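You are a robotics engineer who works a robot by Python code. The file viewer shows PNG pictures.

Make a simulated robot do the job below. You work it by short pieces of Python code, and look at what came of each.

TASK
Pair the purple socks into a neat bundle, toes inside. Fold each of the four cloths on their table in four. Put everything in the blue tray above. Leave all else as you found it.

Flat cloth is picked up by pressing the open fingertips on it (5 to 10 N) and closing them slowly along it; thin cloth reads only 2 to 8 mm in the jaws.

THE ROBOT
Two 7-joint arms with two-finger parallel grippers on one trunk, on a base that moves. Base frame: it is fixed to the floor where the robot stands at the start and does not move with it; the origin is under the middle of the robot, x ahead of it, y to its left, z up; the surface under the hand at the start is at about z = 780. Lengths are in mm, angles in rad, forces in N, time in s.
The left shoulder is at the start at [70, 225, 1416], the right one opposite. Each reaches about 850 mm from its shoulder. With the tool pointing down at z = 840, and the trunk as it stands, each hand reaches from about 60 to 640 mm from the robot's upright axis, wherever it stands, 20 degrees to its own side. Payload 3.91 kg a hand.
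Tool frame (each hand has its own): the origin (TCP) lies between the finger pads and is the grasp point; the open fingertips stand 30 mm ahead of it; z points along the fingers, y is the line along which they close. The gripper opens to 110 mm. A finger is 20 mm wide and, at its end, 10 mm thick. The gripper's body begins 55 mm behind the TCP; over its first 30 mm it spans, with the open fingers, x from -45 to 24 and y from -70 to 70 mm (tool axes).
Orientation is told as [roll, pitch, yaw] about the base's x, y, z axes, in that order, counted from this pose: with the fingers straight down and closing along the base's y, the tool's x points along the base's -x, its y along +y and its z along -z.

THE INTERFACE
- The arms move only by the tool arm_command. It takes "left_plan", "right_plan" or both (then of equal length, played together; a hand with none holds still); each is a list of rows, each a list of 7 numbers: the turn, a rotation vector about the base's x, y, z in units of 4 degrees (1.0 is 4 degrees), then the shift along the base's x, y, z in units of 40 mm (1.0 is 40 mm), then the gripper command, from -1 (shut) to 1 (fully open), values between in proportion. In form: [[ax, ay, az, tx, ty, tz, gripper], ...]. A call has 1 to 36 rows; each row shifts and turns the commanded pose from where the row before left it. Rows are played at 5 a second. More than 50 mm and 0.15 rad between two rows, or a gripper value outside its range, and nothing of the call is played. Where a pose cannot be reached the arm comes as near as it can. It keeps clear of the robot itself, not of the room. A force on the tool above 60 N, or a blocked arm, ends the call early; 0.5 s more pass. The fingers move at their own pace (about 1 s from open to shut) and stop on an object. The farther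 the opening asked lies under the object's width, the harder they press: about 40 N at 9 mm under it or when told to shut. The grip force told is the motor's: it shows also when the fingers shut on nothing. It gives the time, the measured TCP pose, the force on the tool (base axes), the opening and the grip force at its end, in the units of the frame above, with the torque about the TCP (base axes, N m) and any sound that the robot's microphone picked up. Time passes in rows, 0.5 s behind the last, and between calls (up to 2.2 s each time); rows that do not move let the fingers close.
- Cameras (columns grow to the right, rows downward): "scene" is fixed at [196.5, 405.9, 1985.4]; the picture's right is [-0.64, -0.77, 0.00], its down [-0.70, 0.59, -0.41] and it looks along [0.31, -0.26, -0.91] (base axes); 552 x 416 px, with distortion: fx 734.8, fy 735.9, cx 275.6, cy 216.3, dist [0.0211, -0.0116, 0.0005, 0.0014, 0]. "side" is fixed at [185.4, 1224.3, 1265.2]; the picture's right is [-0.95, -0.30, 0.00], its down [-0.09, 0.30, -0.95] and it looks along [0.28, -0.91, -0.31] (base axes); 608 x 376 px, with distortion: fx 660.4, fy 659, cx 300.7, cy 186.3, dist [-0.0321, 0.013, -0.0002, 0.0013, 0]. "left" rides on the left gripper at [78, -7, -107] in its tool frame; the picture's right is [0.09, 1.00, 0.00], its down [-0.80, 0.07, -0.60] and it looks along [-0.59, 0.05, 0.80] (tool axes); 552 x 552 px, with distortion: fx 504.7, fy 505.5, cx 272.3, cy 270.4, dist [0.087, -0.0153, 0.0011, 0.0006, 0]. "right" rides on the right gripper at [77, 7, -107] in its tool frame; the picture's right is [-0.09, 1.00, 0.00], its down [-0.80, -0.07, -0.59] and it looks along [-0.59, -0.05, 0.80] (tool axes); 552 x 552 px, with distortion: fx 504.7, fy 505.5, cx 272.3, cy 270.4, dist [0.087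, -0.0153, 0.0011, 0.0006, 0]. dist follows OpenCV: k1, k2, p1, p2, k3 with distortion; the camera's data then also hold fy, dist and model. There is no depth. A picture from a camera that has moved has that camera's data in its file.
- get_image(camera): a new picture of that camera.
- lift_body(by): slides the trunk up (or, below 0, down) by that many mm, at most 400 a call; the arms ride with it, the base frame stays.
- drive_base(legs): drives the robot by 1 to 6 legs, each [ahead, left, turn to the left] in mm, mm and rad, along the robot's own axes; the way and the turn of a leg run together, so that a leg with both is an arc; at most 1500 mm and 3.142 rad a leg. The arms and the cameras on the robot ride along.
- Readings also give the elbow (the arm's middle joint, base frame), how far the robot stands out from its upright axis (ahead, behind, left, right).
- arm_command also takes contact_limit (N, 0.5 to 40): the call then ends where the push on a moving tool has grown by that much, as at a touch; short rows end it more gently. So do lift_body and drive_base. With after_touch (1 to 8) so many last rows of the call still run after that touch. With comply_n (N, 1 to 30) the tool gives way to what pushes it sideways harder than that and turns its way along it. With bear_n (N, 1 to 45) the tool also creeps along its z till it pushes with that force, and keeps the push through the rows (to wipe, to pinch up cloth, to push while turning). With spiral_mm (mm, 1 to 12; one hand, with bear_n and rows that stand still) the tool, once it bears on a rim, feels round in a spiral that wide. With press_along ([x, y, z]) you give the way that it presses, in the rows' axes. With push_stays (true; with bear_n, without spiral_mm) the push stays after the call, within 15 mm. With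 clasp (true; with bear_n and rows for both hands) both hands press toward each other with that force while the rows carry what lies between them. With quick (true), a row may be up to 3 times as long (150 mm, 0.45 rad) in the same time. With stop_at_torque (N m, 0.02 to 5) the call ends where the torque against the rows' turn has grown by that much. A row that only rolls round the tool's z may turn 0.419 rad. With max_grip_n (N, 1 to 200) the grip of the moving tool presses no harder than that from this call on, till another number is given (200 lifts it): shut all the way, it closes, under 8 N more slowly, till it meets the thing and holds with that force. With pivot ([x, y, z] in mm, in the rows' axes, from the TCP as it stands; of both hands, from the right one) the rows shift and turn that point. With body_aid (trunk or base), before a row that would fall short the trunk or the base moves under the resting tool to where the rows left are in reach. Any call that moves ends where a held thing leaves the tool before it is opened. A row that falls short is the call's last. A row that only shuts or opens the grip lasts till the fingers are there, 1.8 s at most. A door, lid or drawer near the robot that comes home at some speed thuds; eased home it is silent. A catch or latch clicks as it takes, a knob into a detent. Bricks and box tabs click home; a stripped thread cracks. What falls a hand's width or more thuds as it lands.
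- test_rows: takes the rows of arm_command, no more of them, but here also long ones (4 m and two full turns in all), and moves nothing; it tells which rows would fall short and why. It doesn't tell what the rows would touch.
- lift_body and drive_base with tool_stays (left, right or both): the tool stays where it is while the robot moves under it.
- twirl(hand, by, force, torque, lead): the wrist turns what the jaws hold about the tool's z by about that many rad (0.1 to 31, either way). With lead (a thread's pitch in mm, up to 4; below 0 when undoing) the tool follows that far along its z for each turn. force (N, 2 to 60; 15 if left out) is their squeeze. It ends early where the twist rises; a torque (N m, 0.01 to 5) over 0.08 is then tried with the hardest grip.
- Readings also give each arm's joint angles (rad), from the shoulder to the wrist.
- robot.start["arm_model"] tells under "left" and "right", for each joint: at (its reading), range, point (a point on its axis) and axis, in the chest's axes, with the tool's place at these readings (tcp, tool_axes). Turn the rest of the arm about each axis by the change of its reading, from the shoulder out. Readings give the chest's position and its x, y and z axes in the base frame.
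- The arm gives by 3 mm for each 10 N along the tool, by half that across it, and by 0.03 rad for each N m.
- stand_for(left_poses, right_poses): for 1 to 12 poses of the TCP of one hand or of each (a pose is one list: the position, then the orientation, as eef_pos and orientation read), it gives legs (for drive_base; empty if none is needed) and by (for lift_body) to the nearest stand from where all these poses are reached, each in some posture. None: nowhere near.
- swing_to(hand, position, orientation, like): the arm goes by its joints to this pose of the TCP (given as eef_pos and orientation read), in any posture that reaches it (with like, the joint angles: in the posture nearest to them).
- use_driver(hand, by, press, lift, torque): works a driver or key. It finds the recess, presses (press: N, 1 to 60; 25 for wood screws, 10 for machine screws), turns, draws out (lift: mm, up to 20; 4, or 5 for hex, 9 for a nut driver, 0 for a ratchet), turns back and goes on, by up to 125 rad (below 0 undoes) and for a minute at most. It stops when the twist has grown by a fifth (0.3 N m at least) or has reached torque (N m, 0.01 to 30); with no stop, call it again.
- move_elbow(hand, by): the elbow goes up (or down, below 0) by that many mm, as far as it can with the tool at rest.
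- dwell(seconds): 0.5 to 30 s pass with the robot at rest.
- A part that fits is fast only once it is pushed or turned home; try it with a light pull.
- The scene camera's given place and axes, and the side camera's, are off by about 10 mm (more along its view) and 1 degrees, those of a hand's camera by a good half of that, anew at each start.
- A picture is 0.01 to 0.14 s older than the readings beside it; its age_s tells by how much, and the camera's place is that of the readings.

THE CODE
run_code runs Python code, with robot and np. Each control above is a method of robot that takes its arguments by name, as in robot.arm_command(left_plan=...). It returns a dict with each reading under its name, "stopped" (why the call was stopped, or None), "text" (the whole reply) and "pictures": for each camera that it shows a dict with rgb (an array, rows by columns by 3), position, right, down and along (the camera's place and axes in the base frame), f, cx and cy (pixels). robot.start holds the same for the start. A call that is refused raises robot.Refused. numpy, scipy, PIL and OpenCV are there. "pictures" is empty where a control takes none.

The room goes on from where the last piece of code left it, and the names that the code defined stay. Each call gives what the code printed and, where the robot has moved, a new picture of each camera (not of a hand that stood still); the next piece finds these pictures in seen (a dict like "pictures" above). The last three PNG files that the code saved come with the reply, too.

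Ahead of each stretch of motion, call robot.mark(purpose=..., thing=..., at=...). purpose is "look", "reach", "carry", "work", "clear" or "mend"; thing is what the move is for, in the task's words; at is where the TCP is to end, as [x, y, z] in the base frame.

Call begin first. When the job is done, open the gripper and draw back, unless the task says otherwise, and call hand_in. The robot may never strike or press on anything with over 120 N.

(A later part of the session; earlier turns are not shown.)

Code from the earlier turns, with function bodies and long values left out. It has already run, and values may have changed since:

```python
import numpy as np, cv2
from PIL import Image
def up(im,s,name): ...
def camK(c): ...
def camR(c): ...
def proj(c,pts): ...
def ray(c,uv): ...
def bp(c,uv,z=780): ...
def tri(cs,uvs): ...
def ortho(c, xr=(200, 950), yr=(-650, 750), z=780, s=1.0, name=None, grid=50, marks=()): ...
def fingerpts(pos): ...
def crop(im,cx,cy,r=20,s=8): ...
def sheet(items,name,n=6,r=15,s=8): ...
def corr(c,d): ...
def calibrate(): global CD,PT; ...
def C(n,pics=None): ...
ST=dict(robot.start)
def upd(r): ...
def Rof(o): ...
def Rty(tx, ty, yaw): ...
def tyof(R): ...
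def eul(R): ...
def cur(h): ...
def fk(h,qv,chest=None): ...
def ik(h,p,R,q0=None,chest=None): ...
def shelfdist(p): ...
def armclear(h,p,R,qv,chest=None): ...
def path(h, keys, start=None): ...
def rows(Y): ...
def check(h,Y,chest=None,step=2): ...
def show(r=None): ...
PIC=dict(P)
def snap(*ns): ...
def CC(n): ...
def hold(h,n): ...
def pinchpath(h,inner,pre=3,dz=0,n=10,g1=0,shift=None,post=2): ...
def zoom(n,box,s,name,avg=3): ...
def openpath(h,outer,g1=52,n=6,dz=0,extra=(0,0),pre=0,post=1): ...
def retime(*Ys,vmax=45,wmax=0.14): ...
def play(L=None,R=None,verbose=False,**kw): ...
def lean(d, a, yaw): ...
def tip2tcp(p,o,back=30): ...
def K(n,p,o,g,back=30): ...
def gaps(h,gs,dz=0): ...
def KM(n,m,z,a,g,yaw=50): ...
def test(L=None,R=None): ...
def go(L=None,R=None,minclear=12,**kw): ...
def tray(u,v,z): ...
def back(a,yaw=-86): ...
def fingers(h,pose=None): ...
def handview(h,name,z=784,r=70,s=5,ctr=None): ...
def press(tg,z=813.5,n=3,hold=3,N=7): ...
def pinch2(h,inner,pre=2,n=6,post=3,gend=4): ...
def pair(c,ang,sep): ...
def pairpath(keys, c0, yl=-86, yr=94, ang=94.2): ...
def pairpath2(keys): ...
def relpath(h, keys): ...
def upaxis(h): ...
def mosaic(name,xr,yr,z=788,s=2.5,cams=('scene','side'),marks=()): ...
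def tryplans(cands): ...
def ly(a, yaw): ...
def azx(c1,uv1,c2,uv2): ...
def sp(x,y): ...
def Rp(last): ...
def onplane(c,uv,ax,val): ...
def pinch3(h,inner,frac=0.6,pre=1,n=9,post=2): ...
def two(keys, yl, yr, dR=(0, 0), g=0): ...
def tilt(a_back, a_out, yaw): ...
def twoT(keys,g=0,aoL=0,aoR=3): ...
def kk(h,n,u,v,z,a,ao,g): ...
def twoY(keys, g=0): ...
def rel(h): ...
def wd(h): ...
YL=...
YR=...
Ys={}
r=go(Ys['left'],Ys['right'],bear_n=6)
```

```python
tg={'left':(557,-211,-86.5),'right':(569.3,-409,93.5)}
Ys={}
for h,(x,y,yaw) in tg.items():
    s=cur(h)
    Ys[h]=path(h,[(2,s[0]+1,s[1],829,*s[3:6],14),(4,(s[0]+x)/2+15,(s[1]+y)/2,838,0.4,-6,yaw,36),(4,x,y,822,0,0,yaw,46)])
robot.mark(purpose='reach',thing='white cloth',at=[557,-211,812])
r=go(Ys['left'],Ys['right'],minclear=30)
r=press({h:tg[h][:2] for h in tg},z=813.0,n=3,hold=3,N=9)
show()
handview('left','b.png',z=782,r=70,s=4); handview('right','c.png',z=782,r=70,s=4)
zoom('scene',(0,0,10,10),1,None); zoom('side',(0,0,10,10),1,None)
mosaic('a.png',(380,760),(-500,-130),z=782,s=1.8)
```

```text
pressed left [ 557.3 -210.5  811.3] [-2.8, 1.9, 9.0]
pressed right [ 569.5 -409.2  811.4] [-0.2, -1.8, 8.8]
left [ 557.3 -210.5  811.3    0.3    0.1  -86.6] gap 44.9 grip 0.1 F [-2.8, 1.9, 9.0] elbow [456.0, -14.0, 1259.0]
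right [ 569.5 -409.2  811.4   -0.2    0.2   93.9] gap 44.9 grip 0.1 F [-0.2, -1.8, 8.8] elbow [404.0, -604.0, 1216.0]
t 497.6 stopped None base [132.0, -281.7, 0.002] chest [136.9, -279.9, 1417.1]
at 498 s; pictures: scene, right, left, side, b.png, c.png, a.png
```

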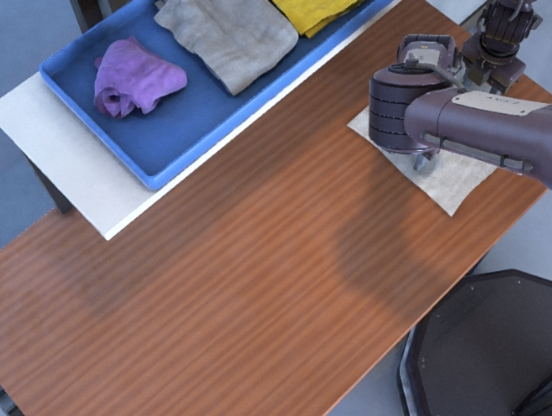

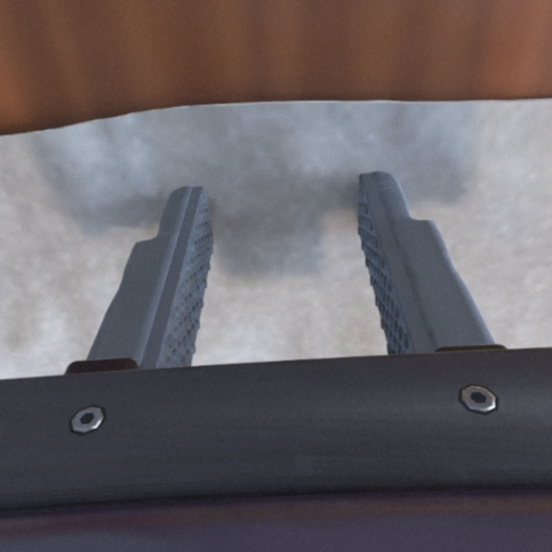

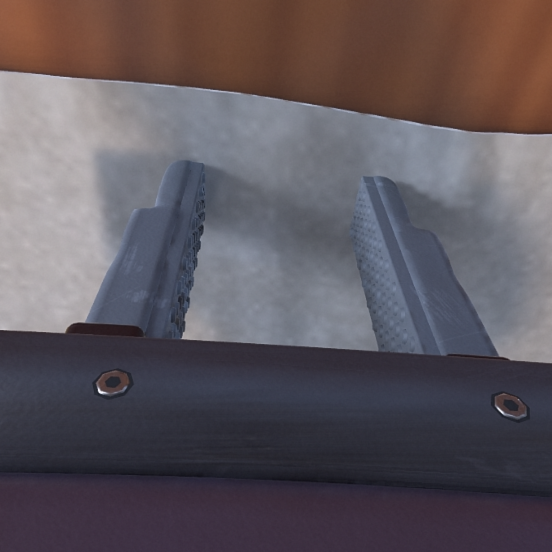

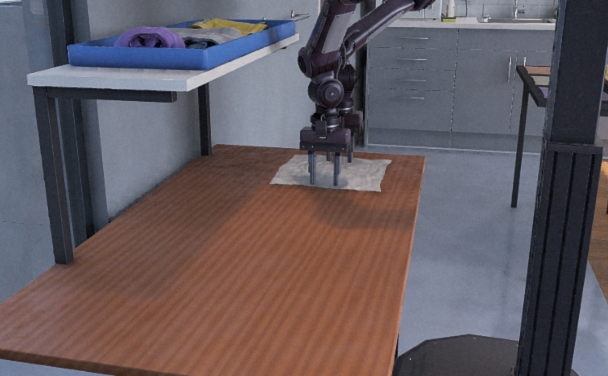

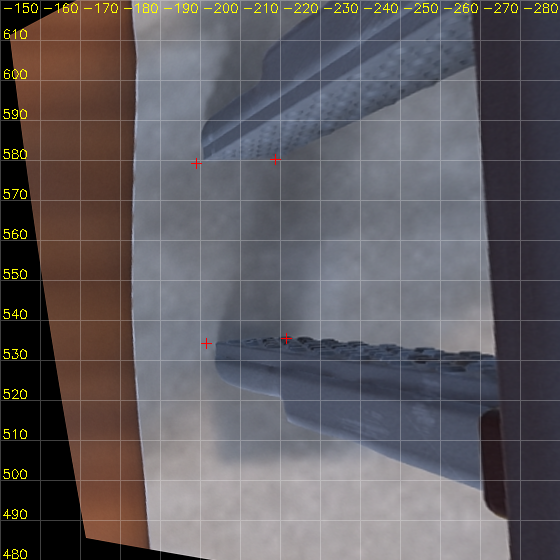

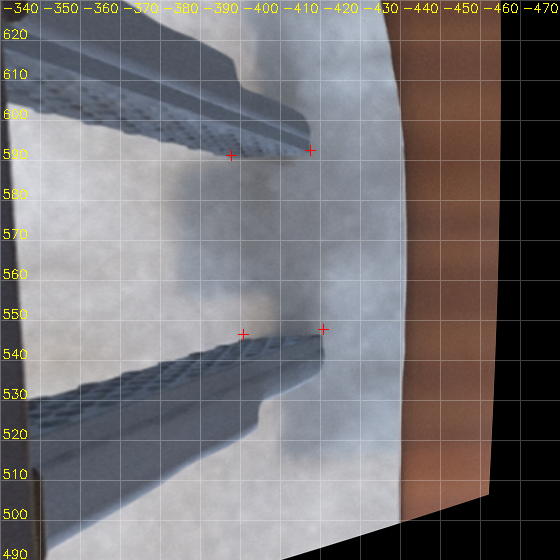

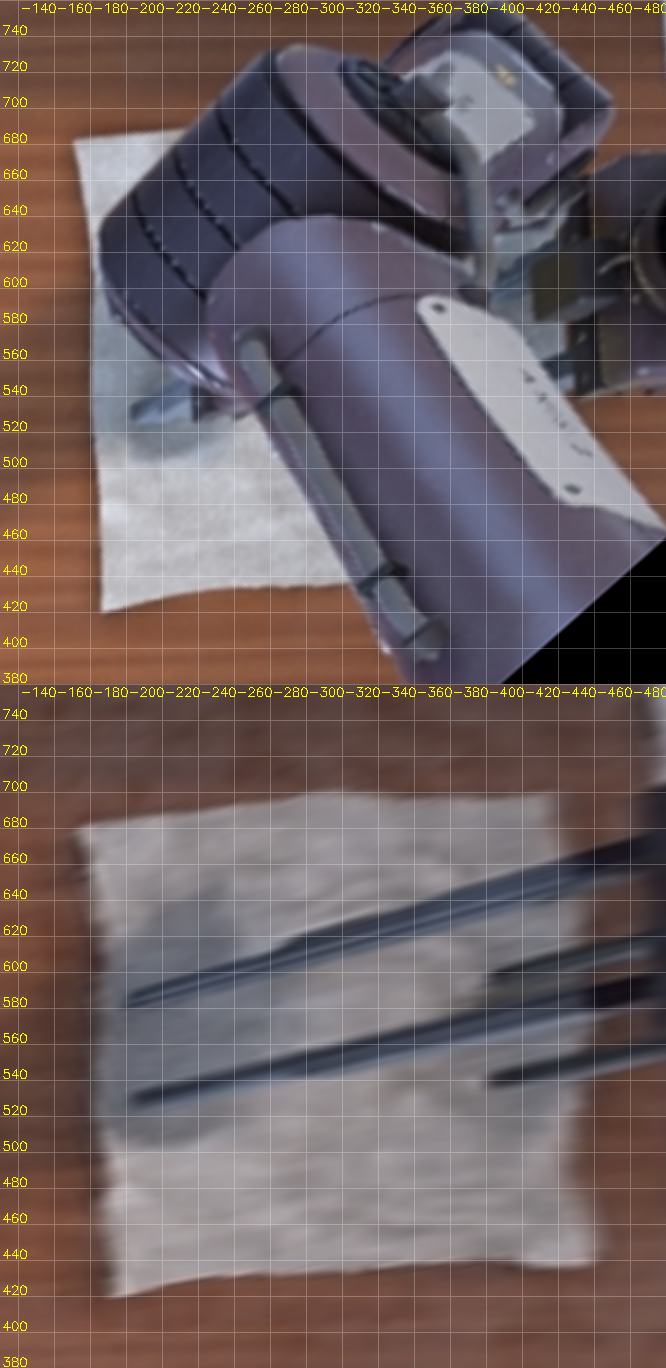

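```python
robot.mark(purpose='work',thing='white cloth',at=[557,-211,812])
YL=pinch3('left',[1,0],frac=0); YR=pinch3('right',[1,0],frac=0)
r=play(YL,YR,bear_n=9); show()
zoom('side',(0,0,10,10),1,None); zoom('scene',(0,0,10,10),1,None)
mosaic('a.png',(380,760),(-500,-130),z=782,s=1.8)
zoom('side',(250,120,420,210),6,'b.png')
```

```text
left [ 558.5 -210.9  811.3    0.5    0.3  -86.4] gap 2.7 grip 5.2 F [-0.3, 1.7, 9.0] elbow [455.0, -16.0, 1258.0]
right [ 569.8 -408.6  811.4   -0.2    0.2   93.7] gap 2.3 grip 34.7 F [-1.7, -1.8, 8.5] elbow [403.0, -604.0, 1215.0]
t 511.8 stopped None base [132.0, -281.7, 0.002] chest [137.4, -279.8, 1417.1]
at 512 s; pictures: scene, right, left, side, a.png, b.png
```

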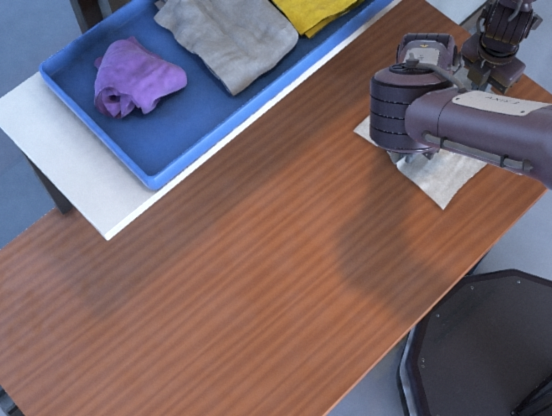

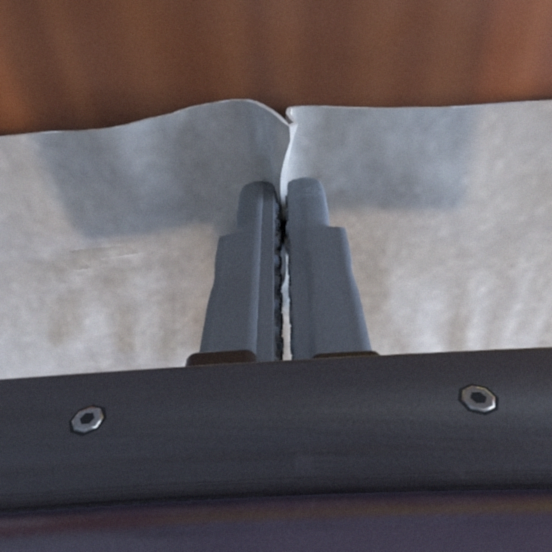

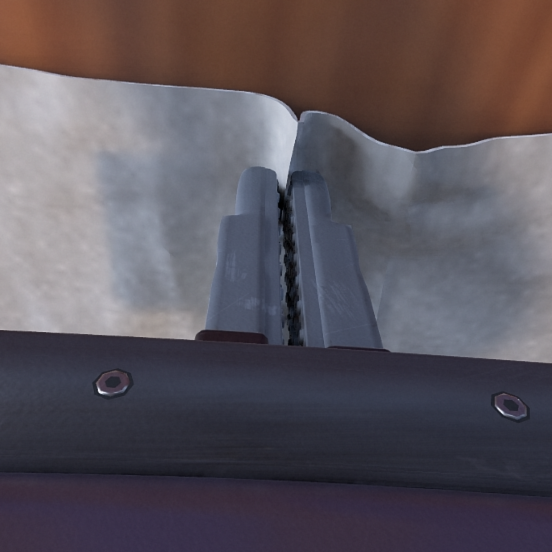

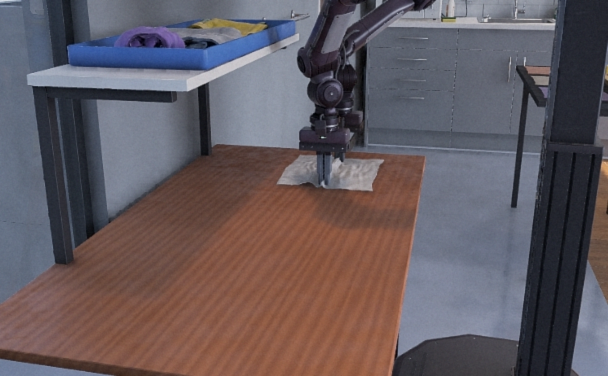

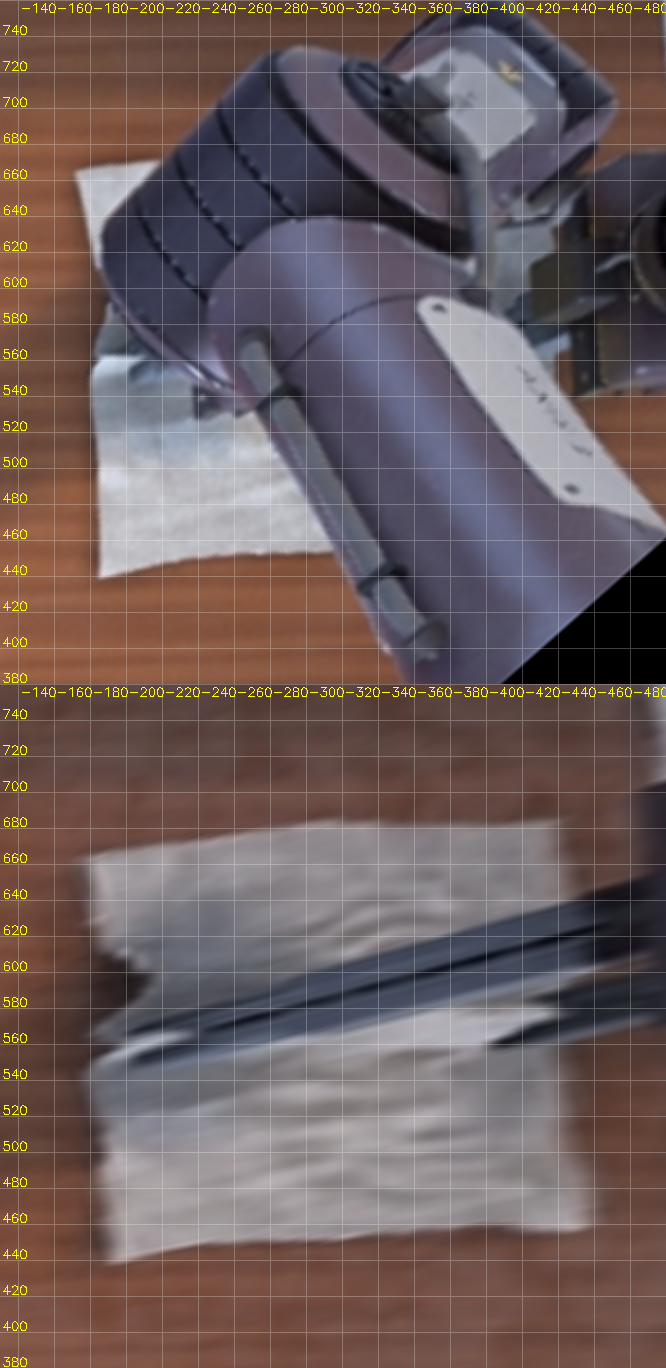

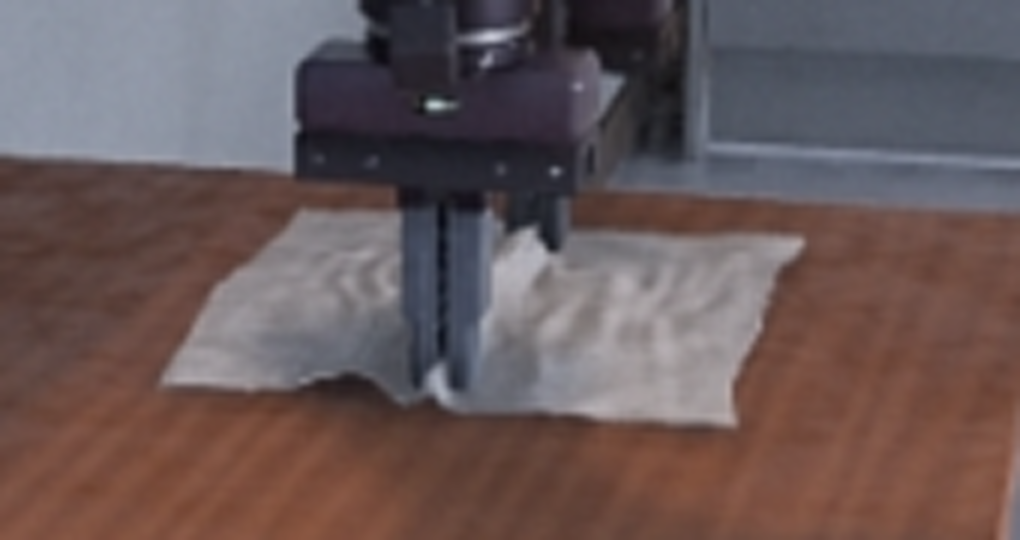

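```python
robot.mark(purpose='work',thing='white cloth',at=[556,-210,928])
sl,sr=cur('left'),cur('right')
YL=path('left',[(2,*sl[:2],819,*sl[3:6],0),(4,sl[0],sl[1]+1,878,0,0,-86.5,0),(4,sl[0]-2,sl[1]+1,928,0,0,-86.5,0),(1,sl[0]-2,sl[1]+1,928,0,0,-86.5,0)])
YR=path('right',[(2,*sr[:2],819,*sr[3:6],0),(4,sr[0],sr[1]-1,878,0,0,93.5,0),(4,sr[0]-2,sr[1]-1,928,0,0,93.5,0),(1,sr[0]-2,sr[1]-1,928,0,0,93.5,0)])
r=go(YL,YR,minclear=30,max_grip_n=25); show()
zoom('side',(250,100,420,210),6,'a.png')
zoom('scene',(340,90,520,230),5,'b.png')
```

```text
left [ 555.8 -209.6  924.9   -0.3    0.2  -86.8] gap 2.3 grip 22.5 F [0.8, -1.4, -1.3] elbow [471.0, 37.0, 1316.0]
right [ 568.  -410.1  925.    -0.2    0.3   93.7] gap 2.3 grip 24.3 F [-0.9, 1.8, 1.8] elbow [408.0, -646.0, 1248.0]
t 514.2 stopped None base [132.0, -281.7, 0.002] chest [139.8, -279.9, 1417.1]
at 515 s; pictures: scene, right, left, side, a.png, b.png
```

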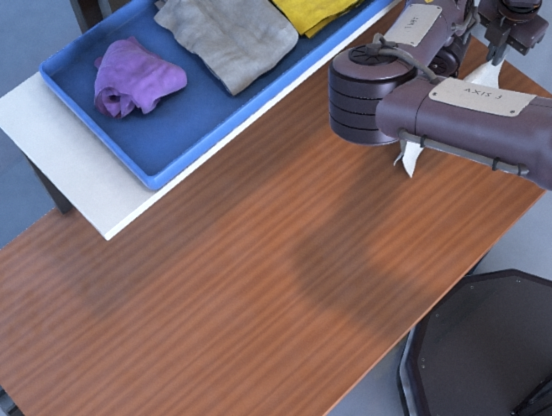

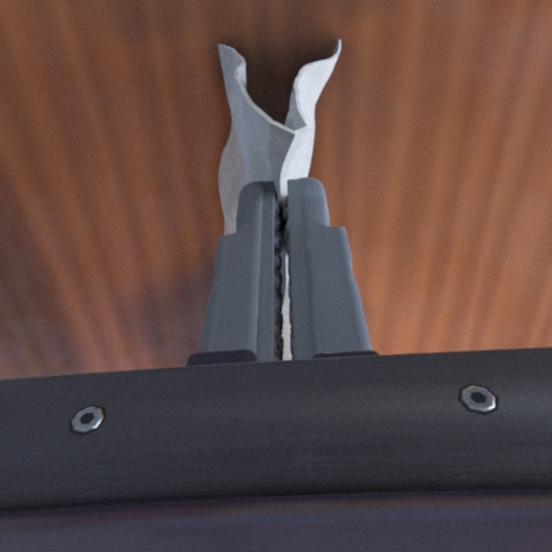

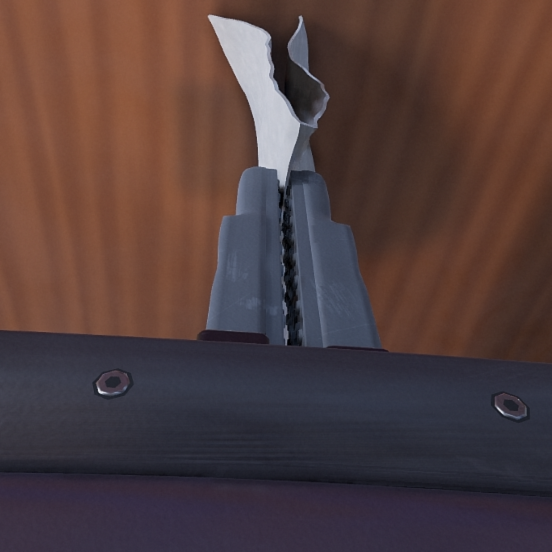

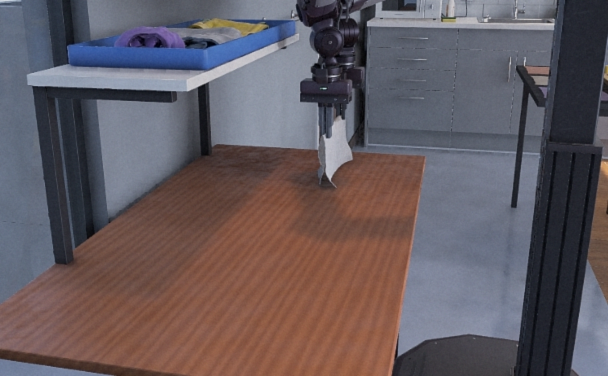

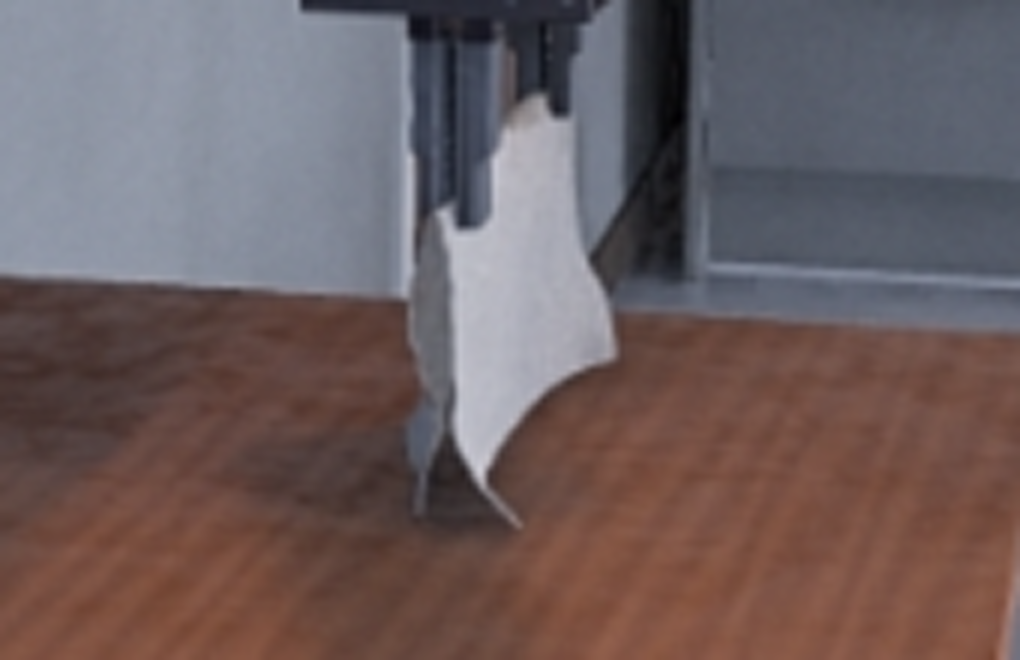

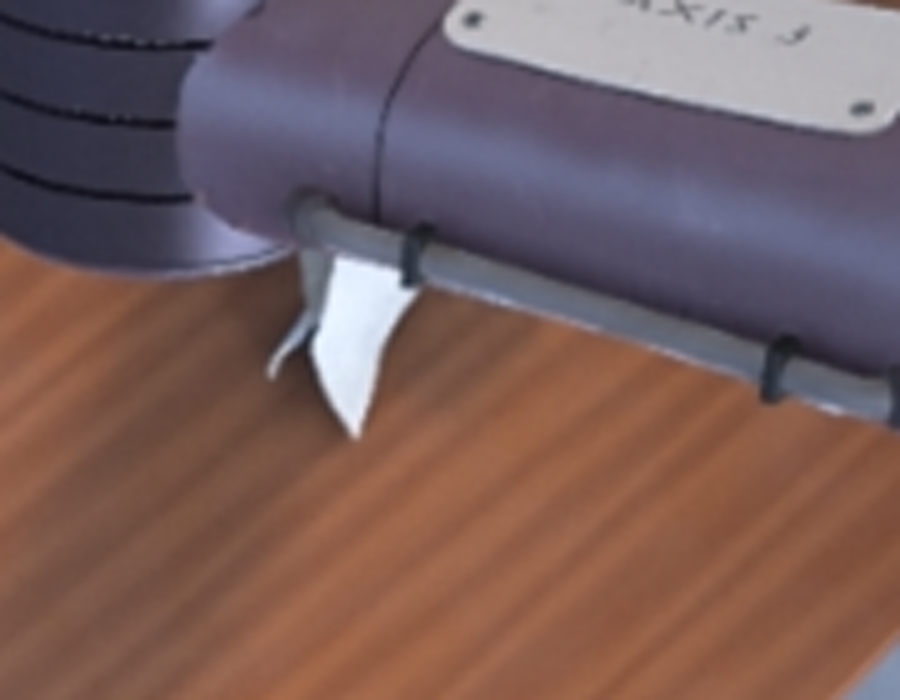

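```python
snap('left','right')
print('near L',tri([CC('side'),CC('scene'),CC('left')],[(336.3,187.6),(411,177.3),(209,15)]))
print('far L',tri([CC('side'),CC('scene'),CC('left')],[(319.5,186),(394,165.5),(301,16)]))
print('near R',tri([CC('side'),CC('right')],[(352.5,159.3),(339,39)]))
def twoW(keys,g=0):
    kl=[K(n,[x,-209.5-(556-x)*0.03,z],back(a,-86.5),g) for n,x,z,a in keys]
    kr=[K(n,[x+12.2,-410.3-(556-x)*0.03,z],back(a,93.5),g) for n,x,z,a in keys]
    return path('left',kl),path('right',kr)
YL,YR=twoW([(2,552,907,1),(3,520,903,5),(3,482,892,12),(3,450,862,22),(3,420,830,33),(3,395,806,42)])
print(test(YL,YR)); check('left',YL); check('right',YR)
```

```text
near L (array([ 521.8 , -187.44,  782.36]), [np.float64(0.566644107825849), np.float64(1.1144319227358888), np.float64(0.7691275090958526)])
far L (array([ 560.33, -180.84,  784.1 ]), [np.float64(0.9847735447050078), np.float64(2.091832686013584), np.float64(1.781207408052313)])
near R (array([ 538.13, -431.94,  781.75]), [np.float64(1.5671070341703084), np.float64(1.5671070341703581)])
every row is in reach
left ik err max 0.0 shelf clearance [66, 75, 92, 119, 152, 189, 192, 189, 195, 200] q [ 0.87  0.08 -2.47  1.61 -0.61 -1.46  1.55]
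right ik err max 0.0 shelf clearance [68, 77, 94, 121, 154, 191, 232, 272, 307, 322] q [ 0.68  0.48 -2.54  1.62  1.16 -1.07 -0.24]
at 515 s; pictures: scene, side
```

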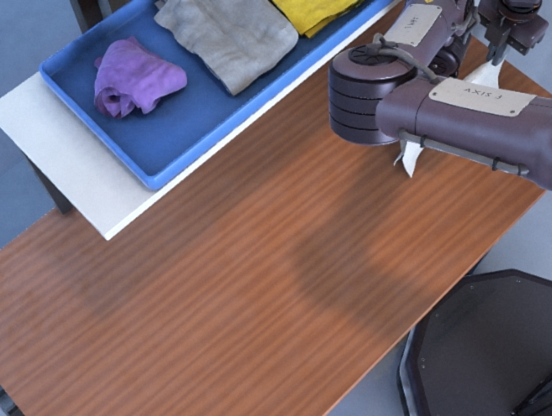

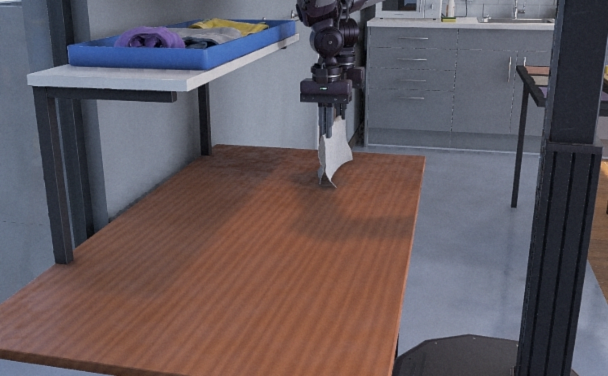

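```python
YL,YR=twoW([(3,555,915,1),(3,527,908,5),(3,488,896,12),(3,453,865,22),(3,422,832,33),(3,395,805,42),(1,394,804,42)])
robot.mark(purpose='work',thing='white cloth',at=[float(x) for x in YL[-1][:3]])
r=go(YL,YR,minclear=30); show()
zoom('side',(290,120,460,220),6,'b.png'); zoom('scene',(0,0,10,10),1,None)
mosaic('a.png',(330,620),(-500,-130),z=785,s=2.2)
```

```text
left [ 374.2 -216.6  826.2    3.4  -41.9  -86.4] gap 2.3 grip 22.0 F [0.0, 0.1, -1.0] elbow [421.0, -42.0, 1210.0]
right [ 385.8 -416.8  826.4    3.4  -42.    93.8] gap 2.3 grip 24.5 F [-1.7, 1.3, 1.4] elbow [342.0, -645.0, 1190.0]
t 519.2 stopped None base [132.0, -281.7, 0.002] chest [137.1, -280.5, 1417.2]
at 519 s; pictures: scene, right, left, side, b.png, a.png
```

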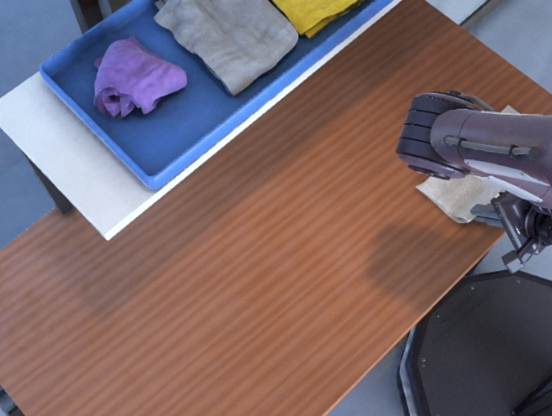

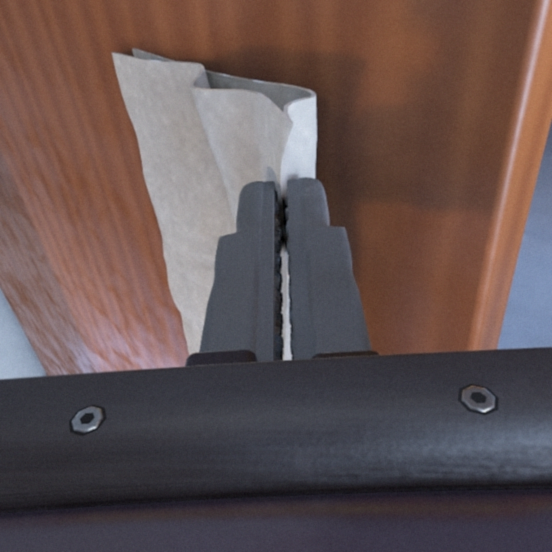

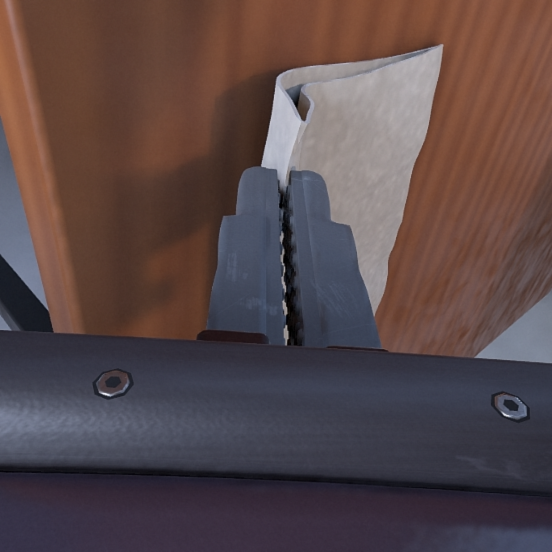

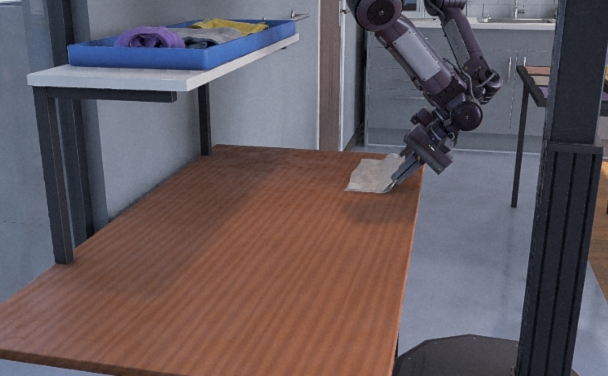

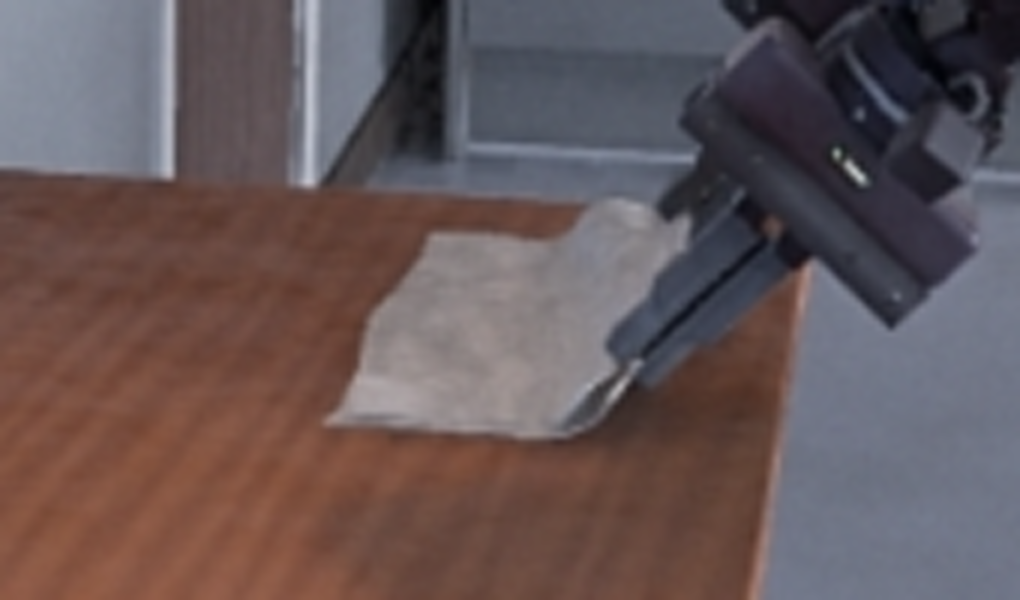

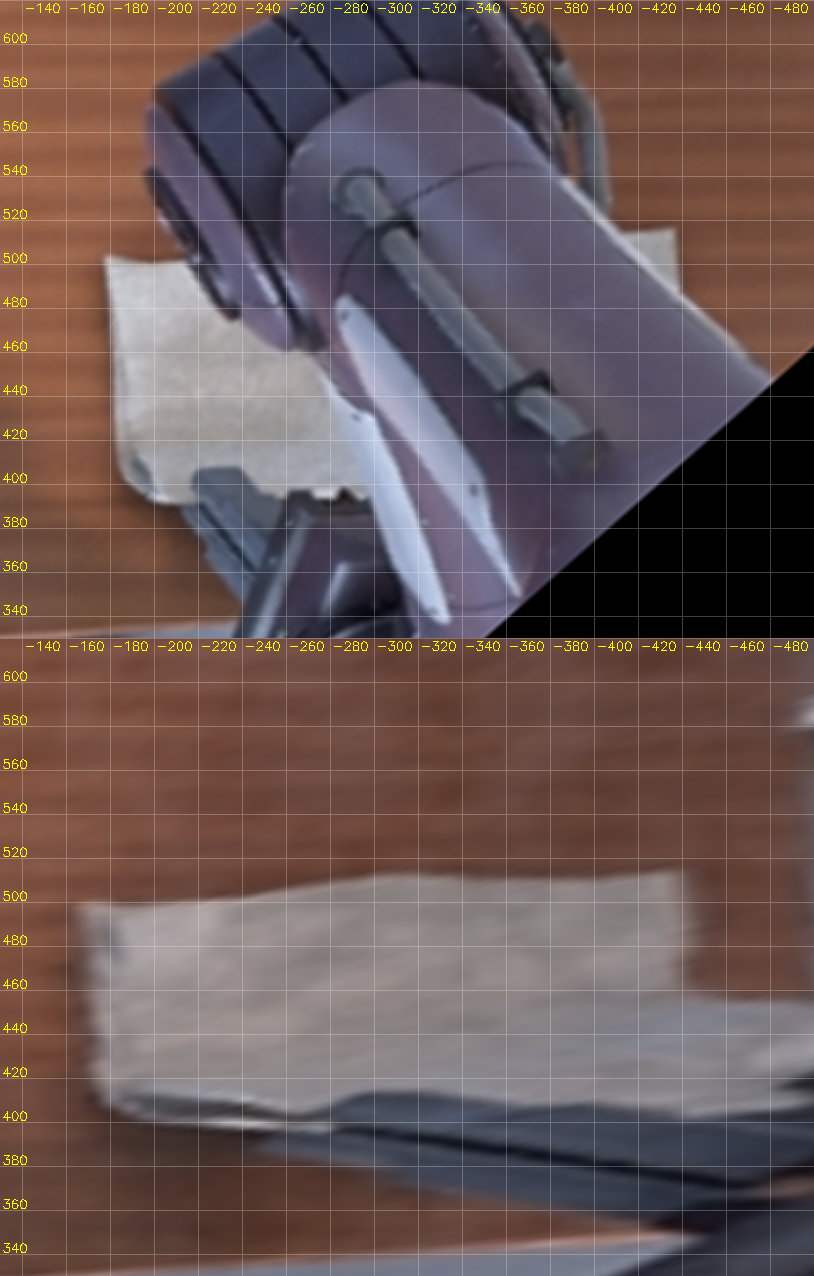

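```python
sl,sr=cur('left'),cur('right')
def relW(h,x0,y0,yaw):
    up_=upaxis(h); p=np.array([x0,y0,794.])
    return [K(2,p,back(44,yaw),0),K(1,p,back(44,yaw),9),K(2,p+up_*6,back(44,yaw),22),K(1,p+up_*8,back(44,yaw),24),K(3,p+up_*8+[-26,0,2],back(44,yaw),26)]
kl=relW('left',385,-215,-86.5); kr=relW('right',397,-415.6,93.5)
kl+=[K(3,[352,-218,838],back(32,-80),34),K(5,[395,-262,862],ly(10,-42),46),K(5,[442,-308,838],(0,0,3.5),54)]
kr+=[K(3,[364,-428,838],back(32,94),34),K(5,[400,-510,875],back(14,94),46),K(5,[420,-570,890],back(5,94),46)]
YL=path('left',kl); YR=path('right',kr)
print(test(YL,YR)); check('left',YL); check('right',YR)
zoom('scene',(0,0,10,10),1,None)
ortho(CC('scene'),xr=(600,900),yr=(-150,300),z=1120,s=2.4,name='a.png',grid=20)
```

```text
every row is in reach
left ik err max 0.0 shelf clearance [203, 210, 209, 207, 212, 212, 207, 249, 255, 236, 212, 189, 189] q [ 0.03  0.09 -0.76  1.5  -0.7  -1.43  1.52]
right ik err max 0.0 shelf clearance [325, 341, 339, 333, 348, 351, 329, 301, 267, 248, 237, 233, 233] q [ 0.97  1.28 -1.85  2.05 -0.74 -0.56  0.48]
at 519 s; pictures: scene, side, a.png
```

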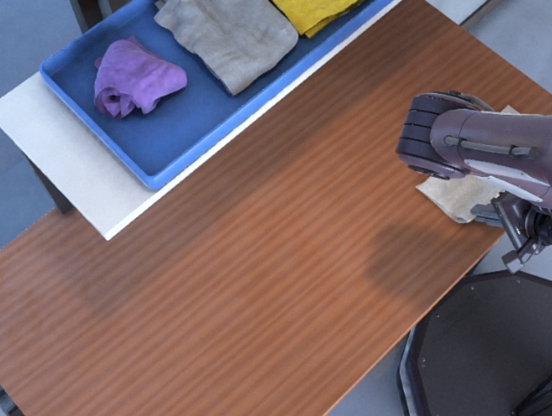

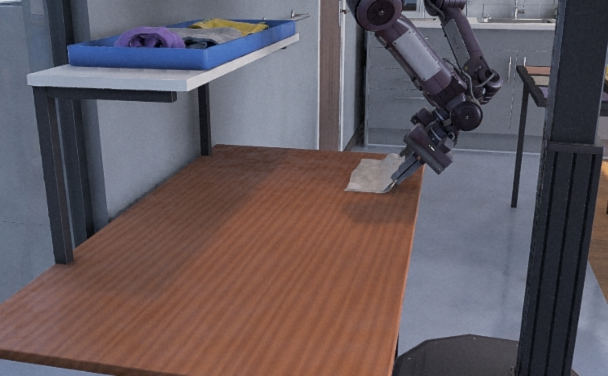

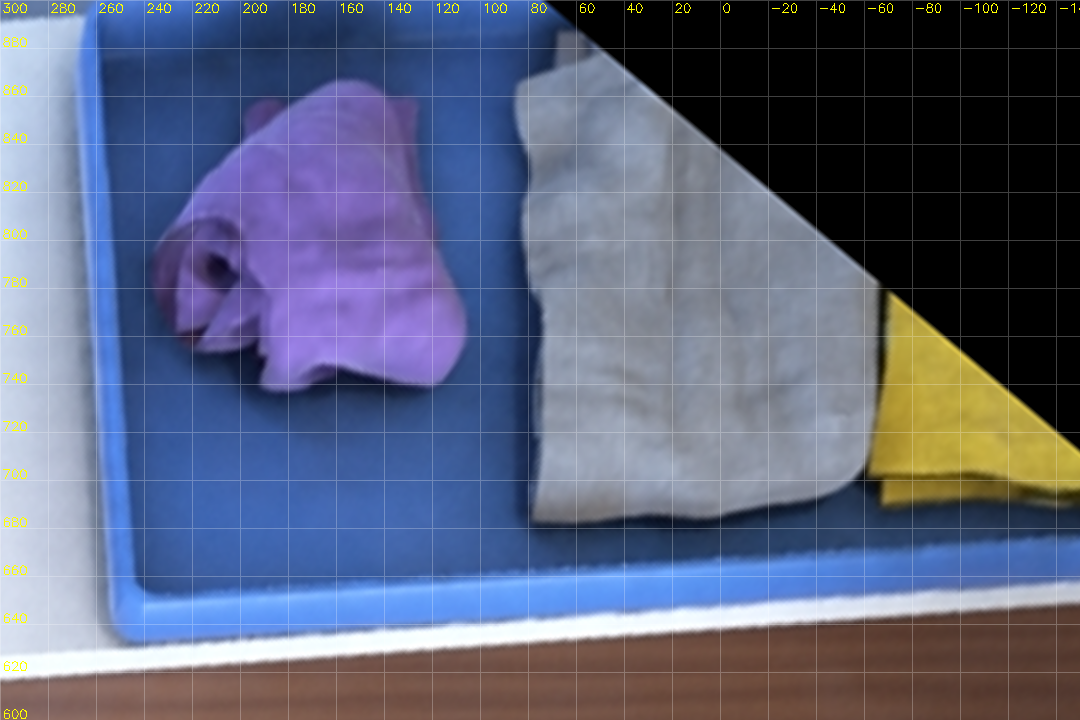

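```python
robot.mark(purpose='clear',thing='white cloth',at=[float(x) for x in YL[12][:3]])
# one flowing move: let go, then on to the strip's middle
r=go(YL[:13],YR[:13],minclear=30,max_grip_n=200)
zoom('side',(290,120,460,220),6,'b.png'); snap('left','right')
Image.fromarray(np.hstack([PIC['left']['rgb'],PIC['right']['rgb']])).save('c.png'); show()
```

```text
left [ 336.3 -218.4  863.6    2.3  -32.1  -80.2] gap 34.3 grip 0.0 F [1.2, 0.0, -1.5] elbow [414.0, 9.0, 1212.0]
right [ 348.6 -428.8  863.7    2.3  -31.9   93.6] gap 33.5 grip 0.2 F [-1.2, 1.1, 2.5] elbow [278.0, -708.0, 1209.0]
t 522.3 stopped None base [132.0, -281.7, 0.002] chest [136.9, -280.2, 1417.1]
at 522 s; pictures: scene, right, left, side, b.png, c.png
```

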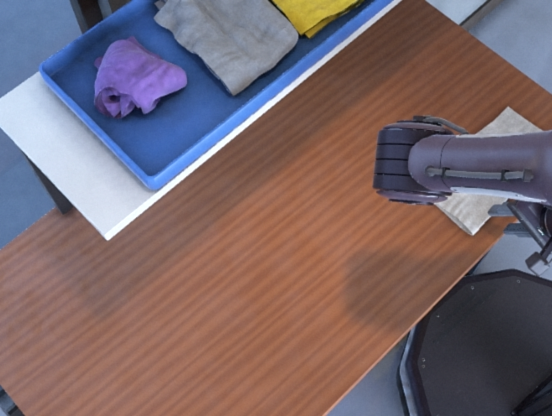

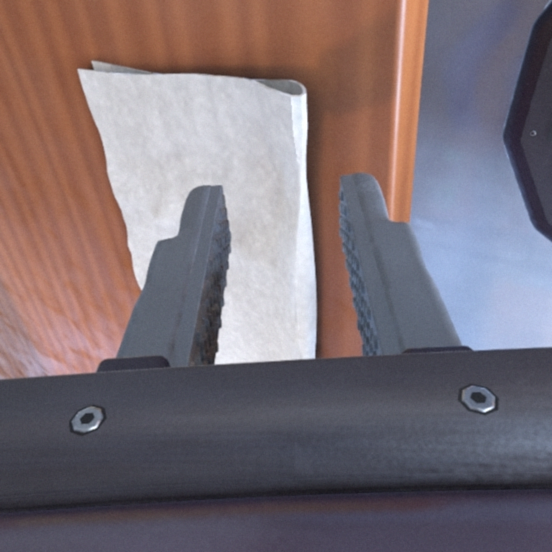

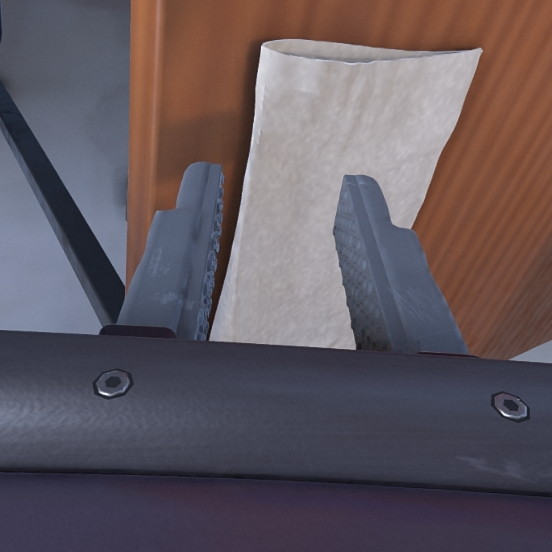

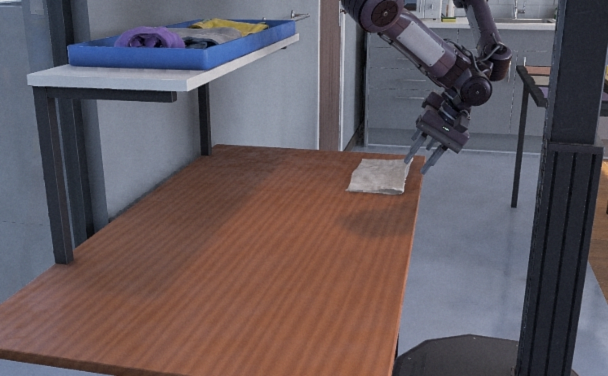

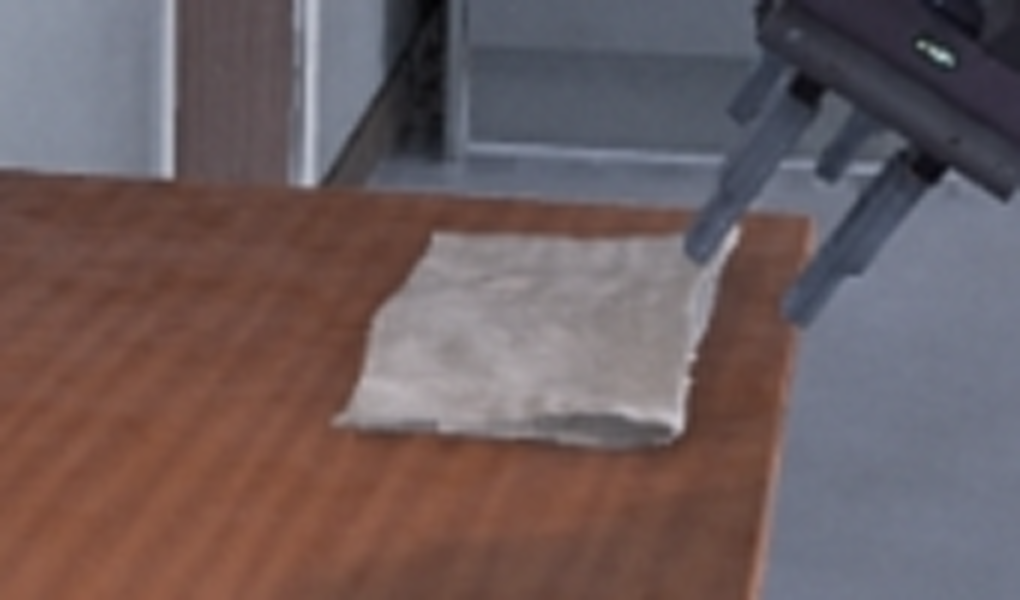

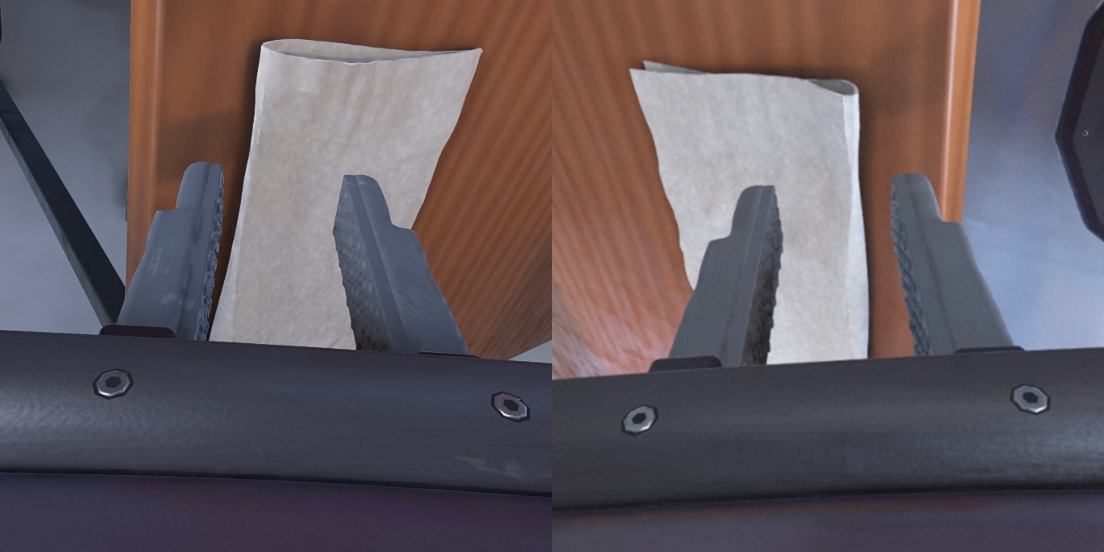

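```python
zoom('left',(0,0,9,9),1,None); zoom('right',(0,0,9,9),1,None); zoom('scene',(0,0,9,9),1,None)
mosaic('a.png',(340,540),(-470,-150),z=783,s=2.6,cams=('left','right','scene'))
print(bp(CC('left'),[(262,43),(482,48)],z=784).round(1)); print(bp(CC('right'),[(305,88),(78,69),(92,62)],z=784).round(1))
```

```text
[[ 370.6 -189.5  784. ]
 [ 492.1 -179.   784. ]]
[[ 386.9 -442.9  784. ]
 [ 513.5 -431.6  784. ]
 [ 502.  -436.4  784. ]]
at 522 s; pictures: a.png
```

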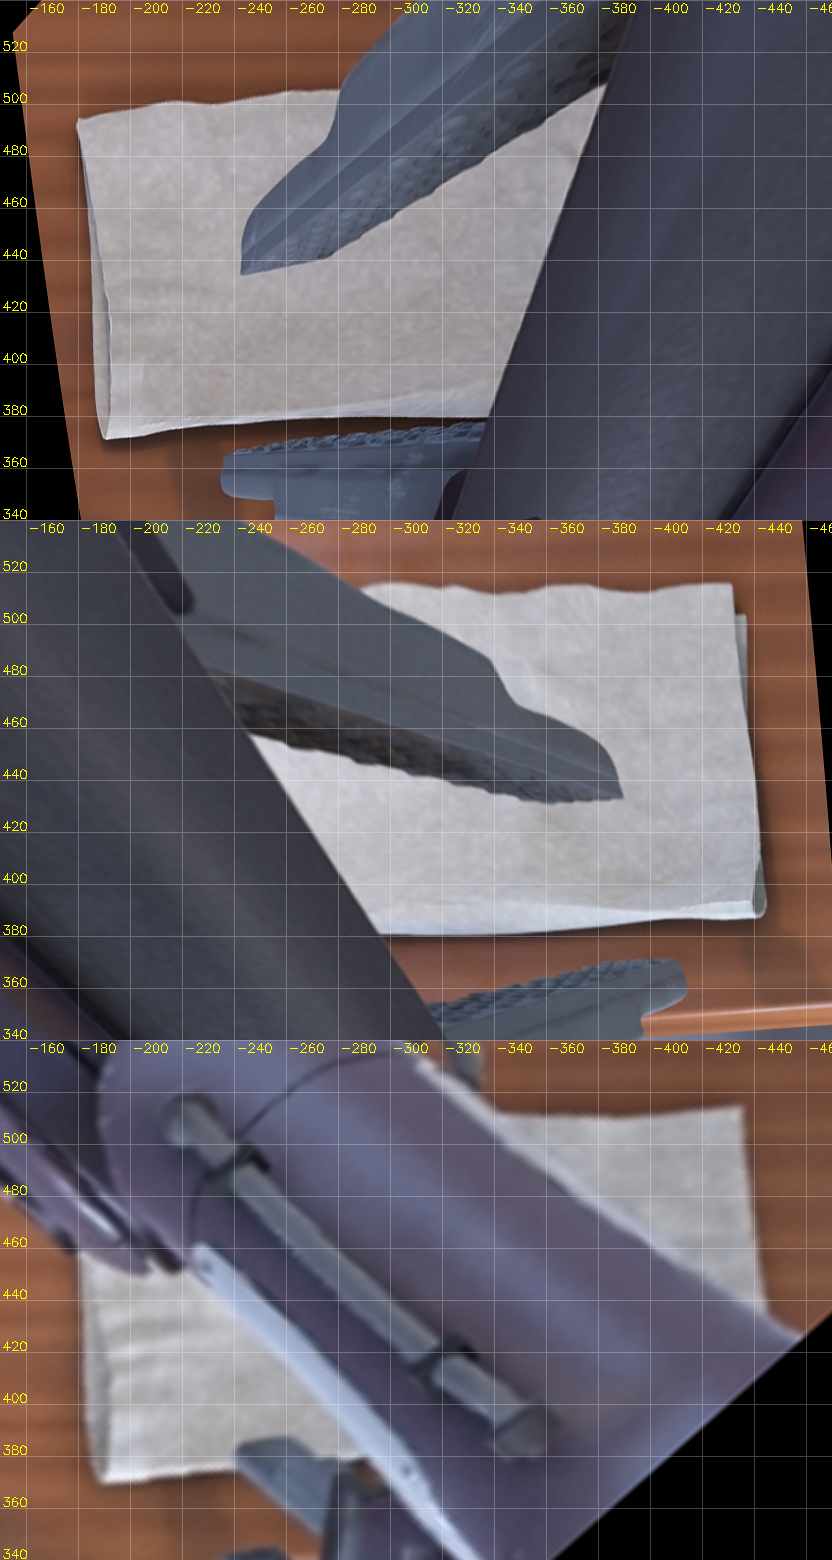

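```python
YL=path('left',[K(5,[395,-262,856],ly(12,-42),48),K(5,[441,-308,818],ly(1,0),58),K(2,[444,-311.4,796],(0,0,4.3),58)])
YR=path('right',[K(5,[395,-510,872],back(16,94),44),K(5,[418,-566,888],back(6,94),46),K(2,[420,-570,890],back(5,94),46)])
robot.mark(purpose='reach',thing='white cloth',at=[444,-311.4,813])
r=go(YL,YR,minclear=30)
r=press({'left':(444,-311.4)},z=814.5,n=3,hold=3,N=9); show()
handview('left','a.png',z=783,r=100,s=4)
zoom('side',(290,120,460,220),6,'b.png')
```

```text
pressed left [ 444.7 -311.8  812. ] [0.3, 1.8, 8.3]
left [ 444.7 -311.8  812.     0.1    0.     4.8] gap 56.2 grip 0.1 F [0.3, 1.8, 8.3] elbow [247.0, -40.0, 1121.0]
right [ 416.9 -570.2  919.1    0.6   -5.1   94.1] gap 46.4 grip 0.0 F [0.4, 0.5, 0.0] elbow [266.0, -788.0, 1340.0]
t 527.6 stopped None base [132.0, -281.7, 0.002] chest [136.5, -281.6, 1418.1]
at 528 s; pictures: scene, right, left, side, a.png, b.png
```

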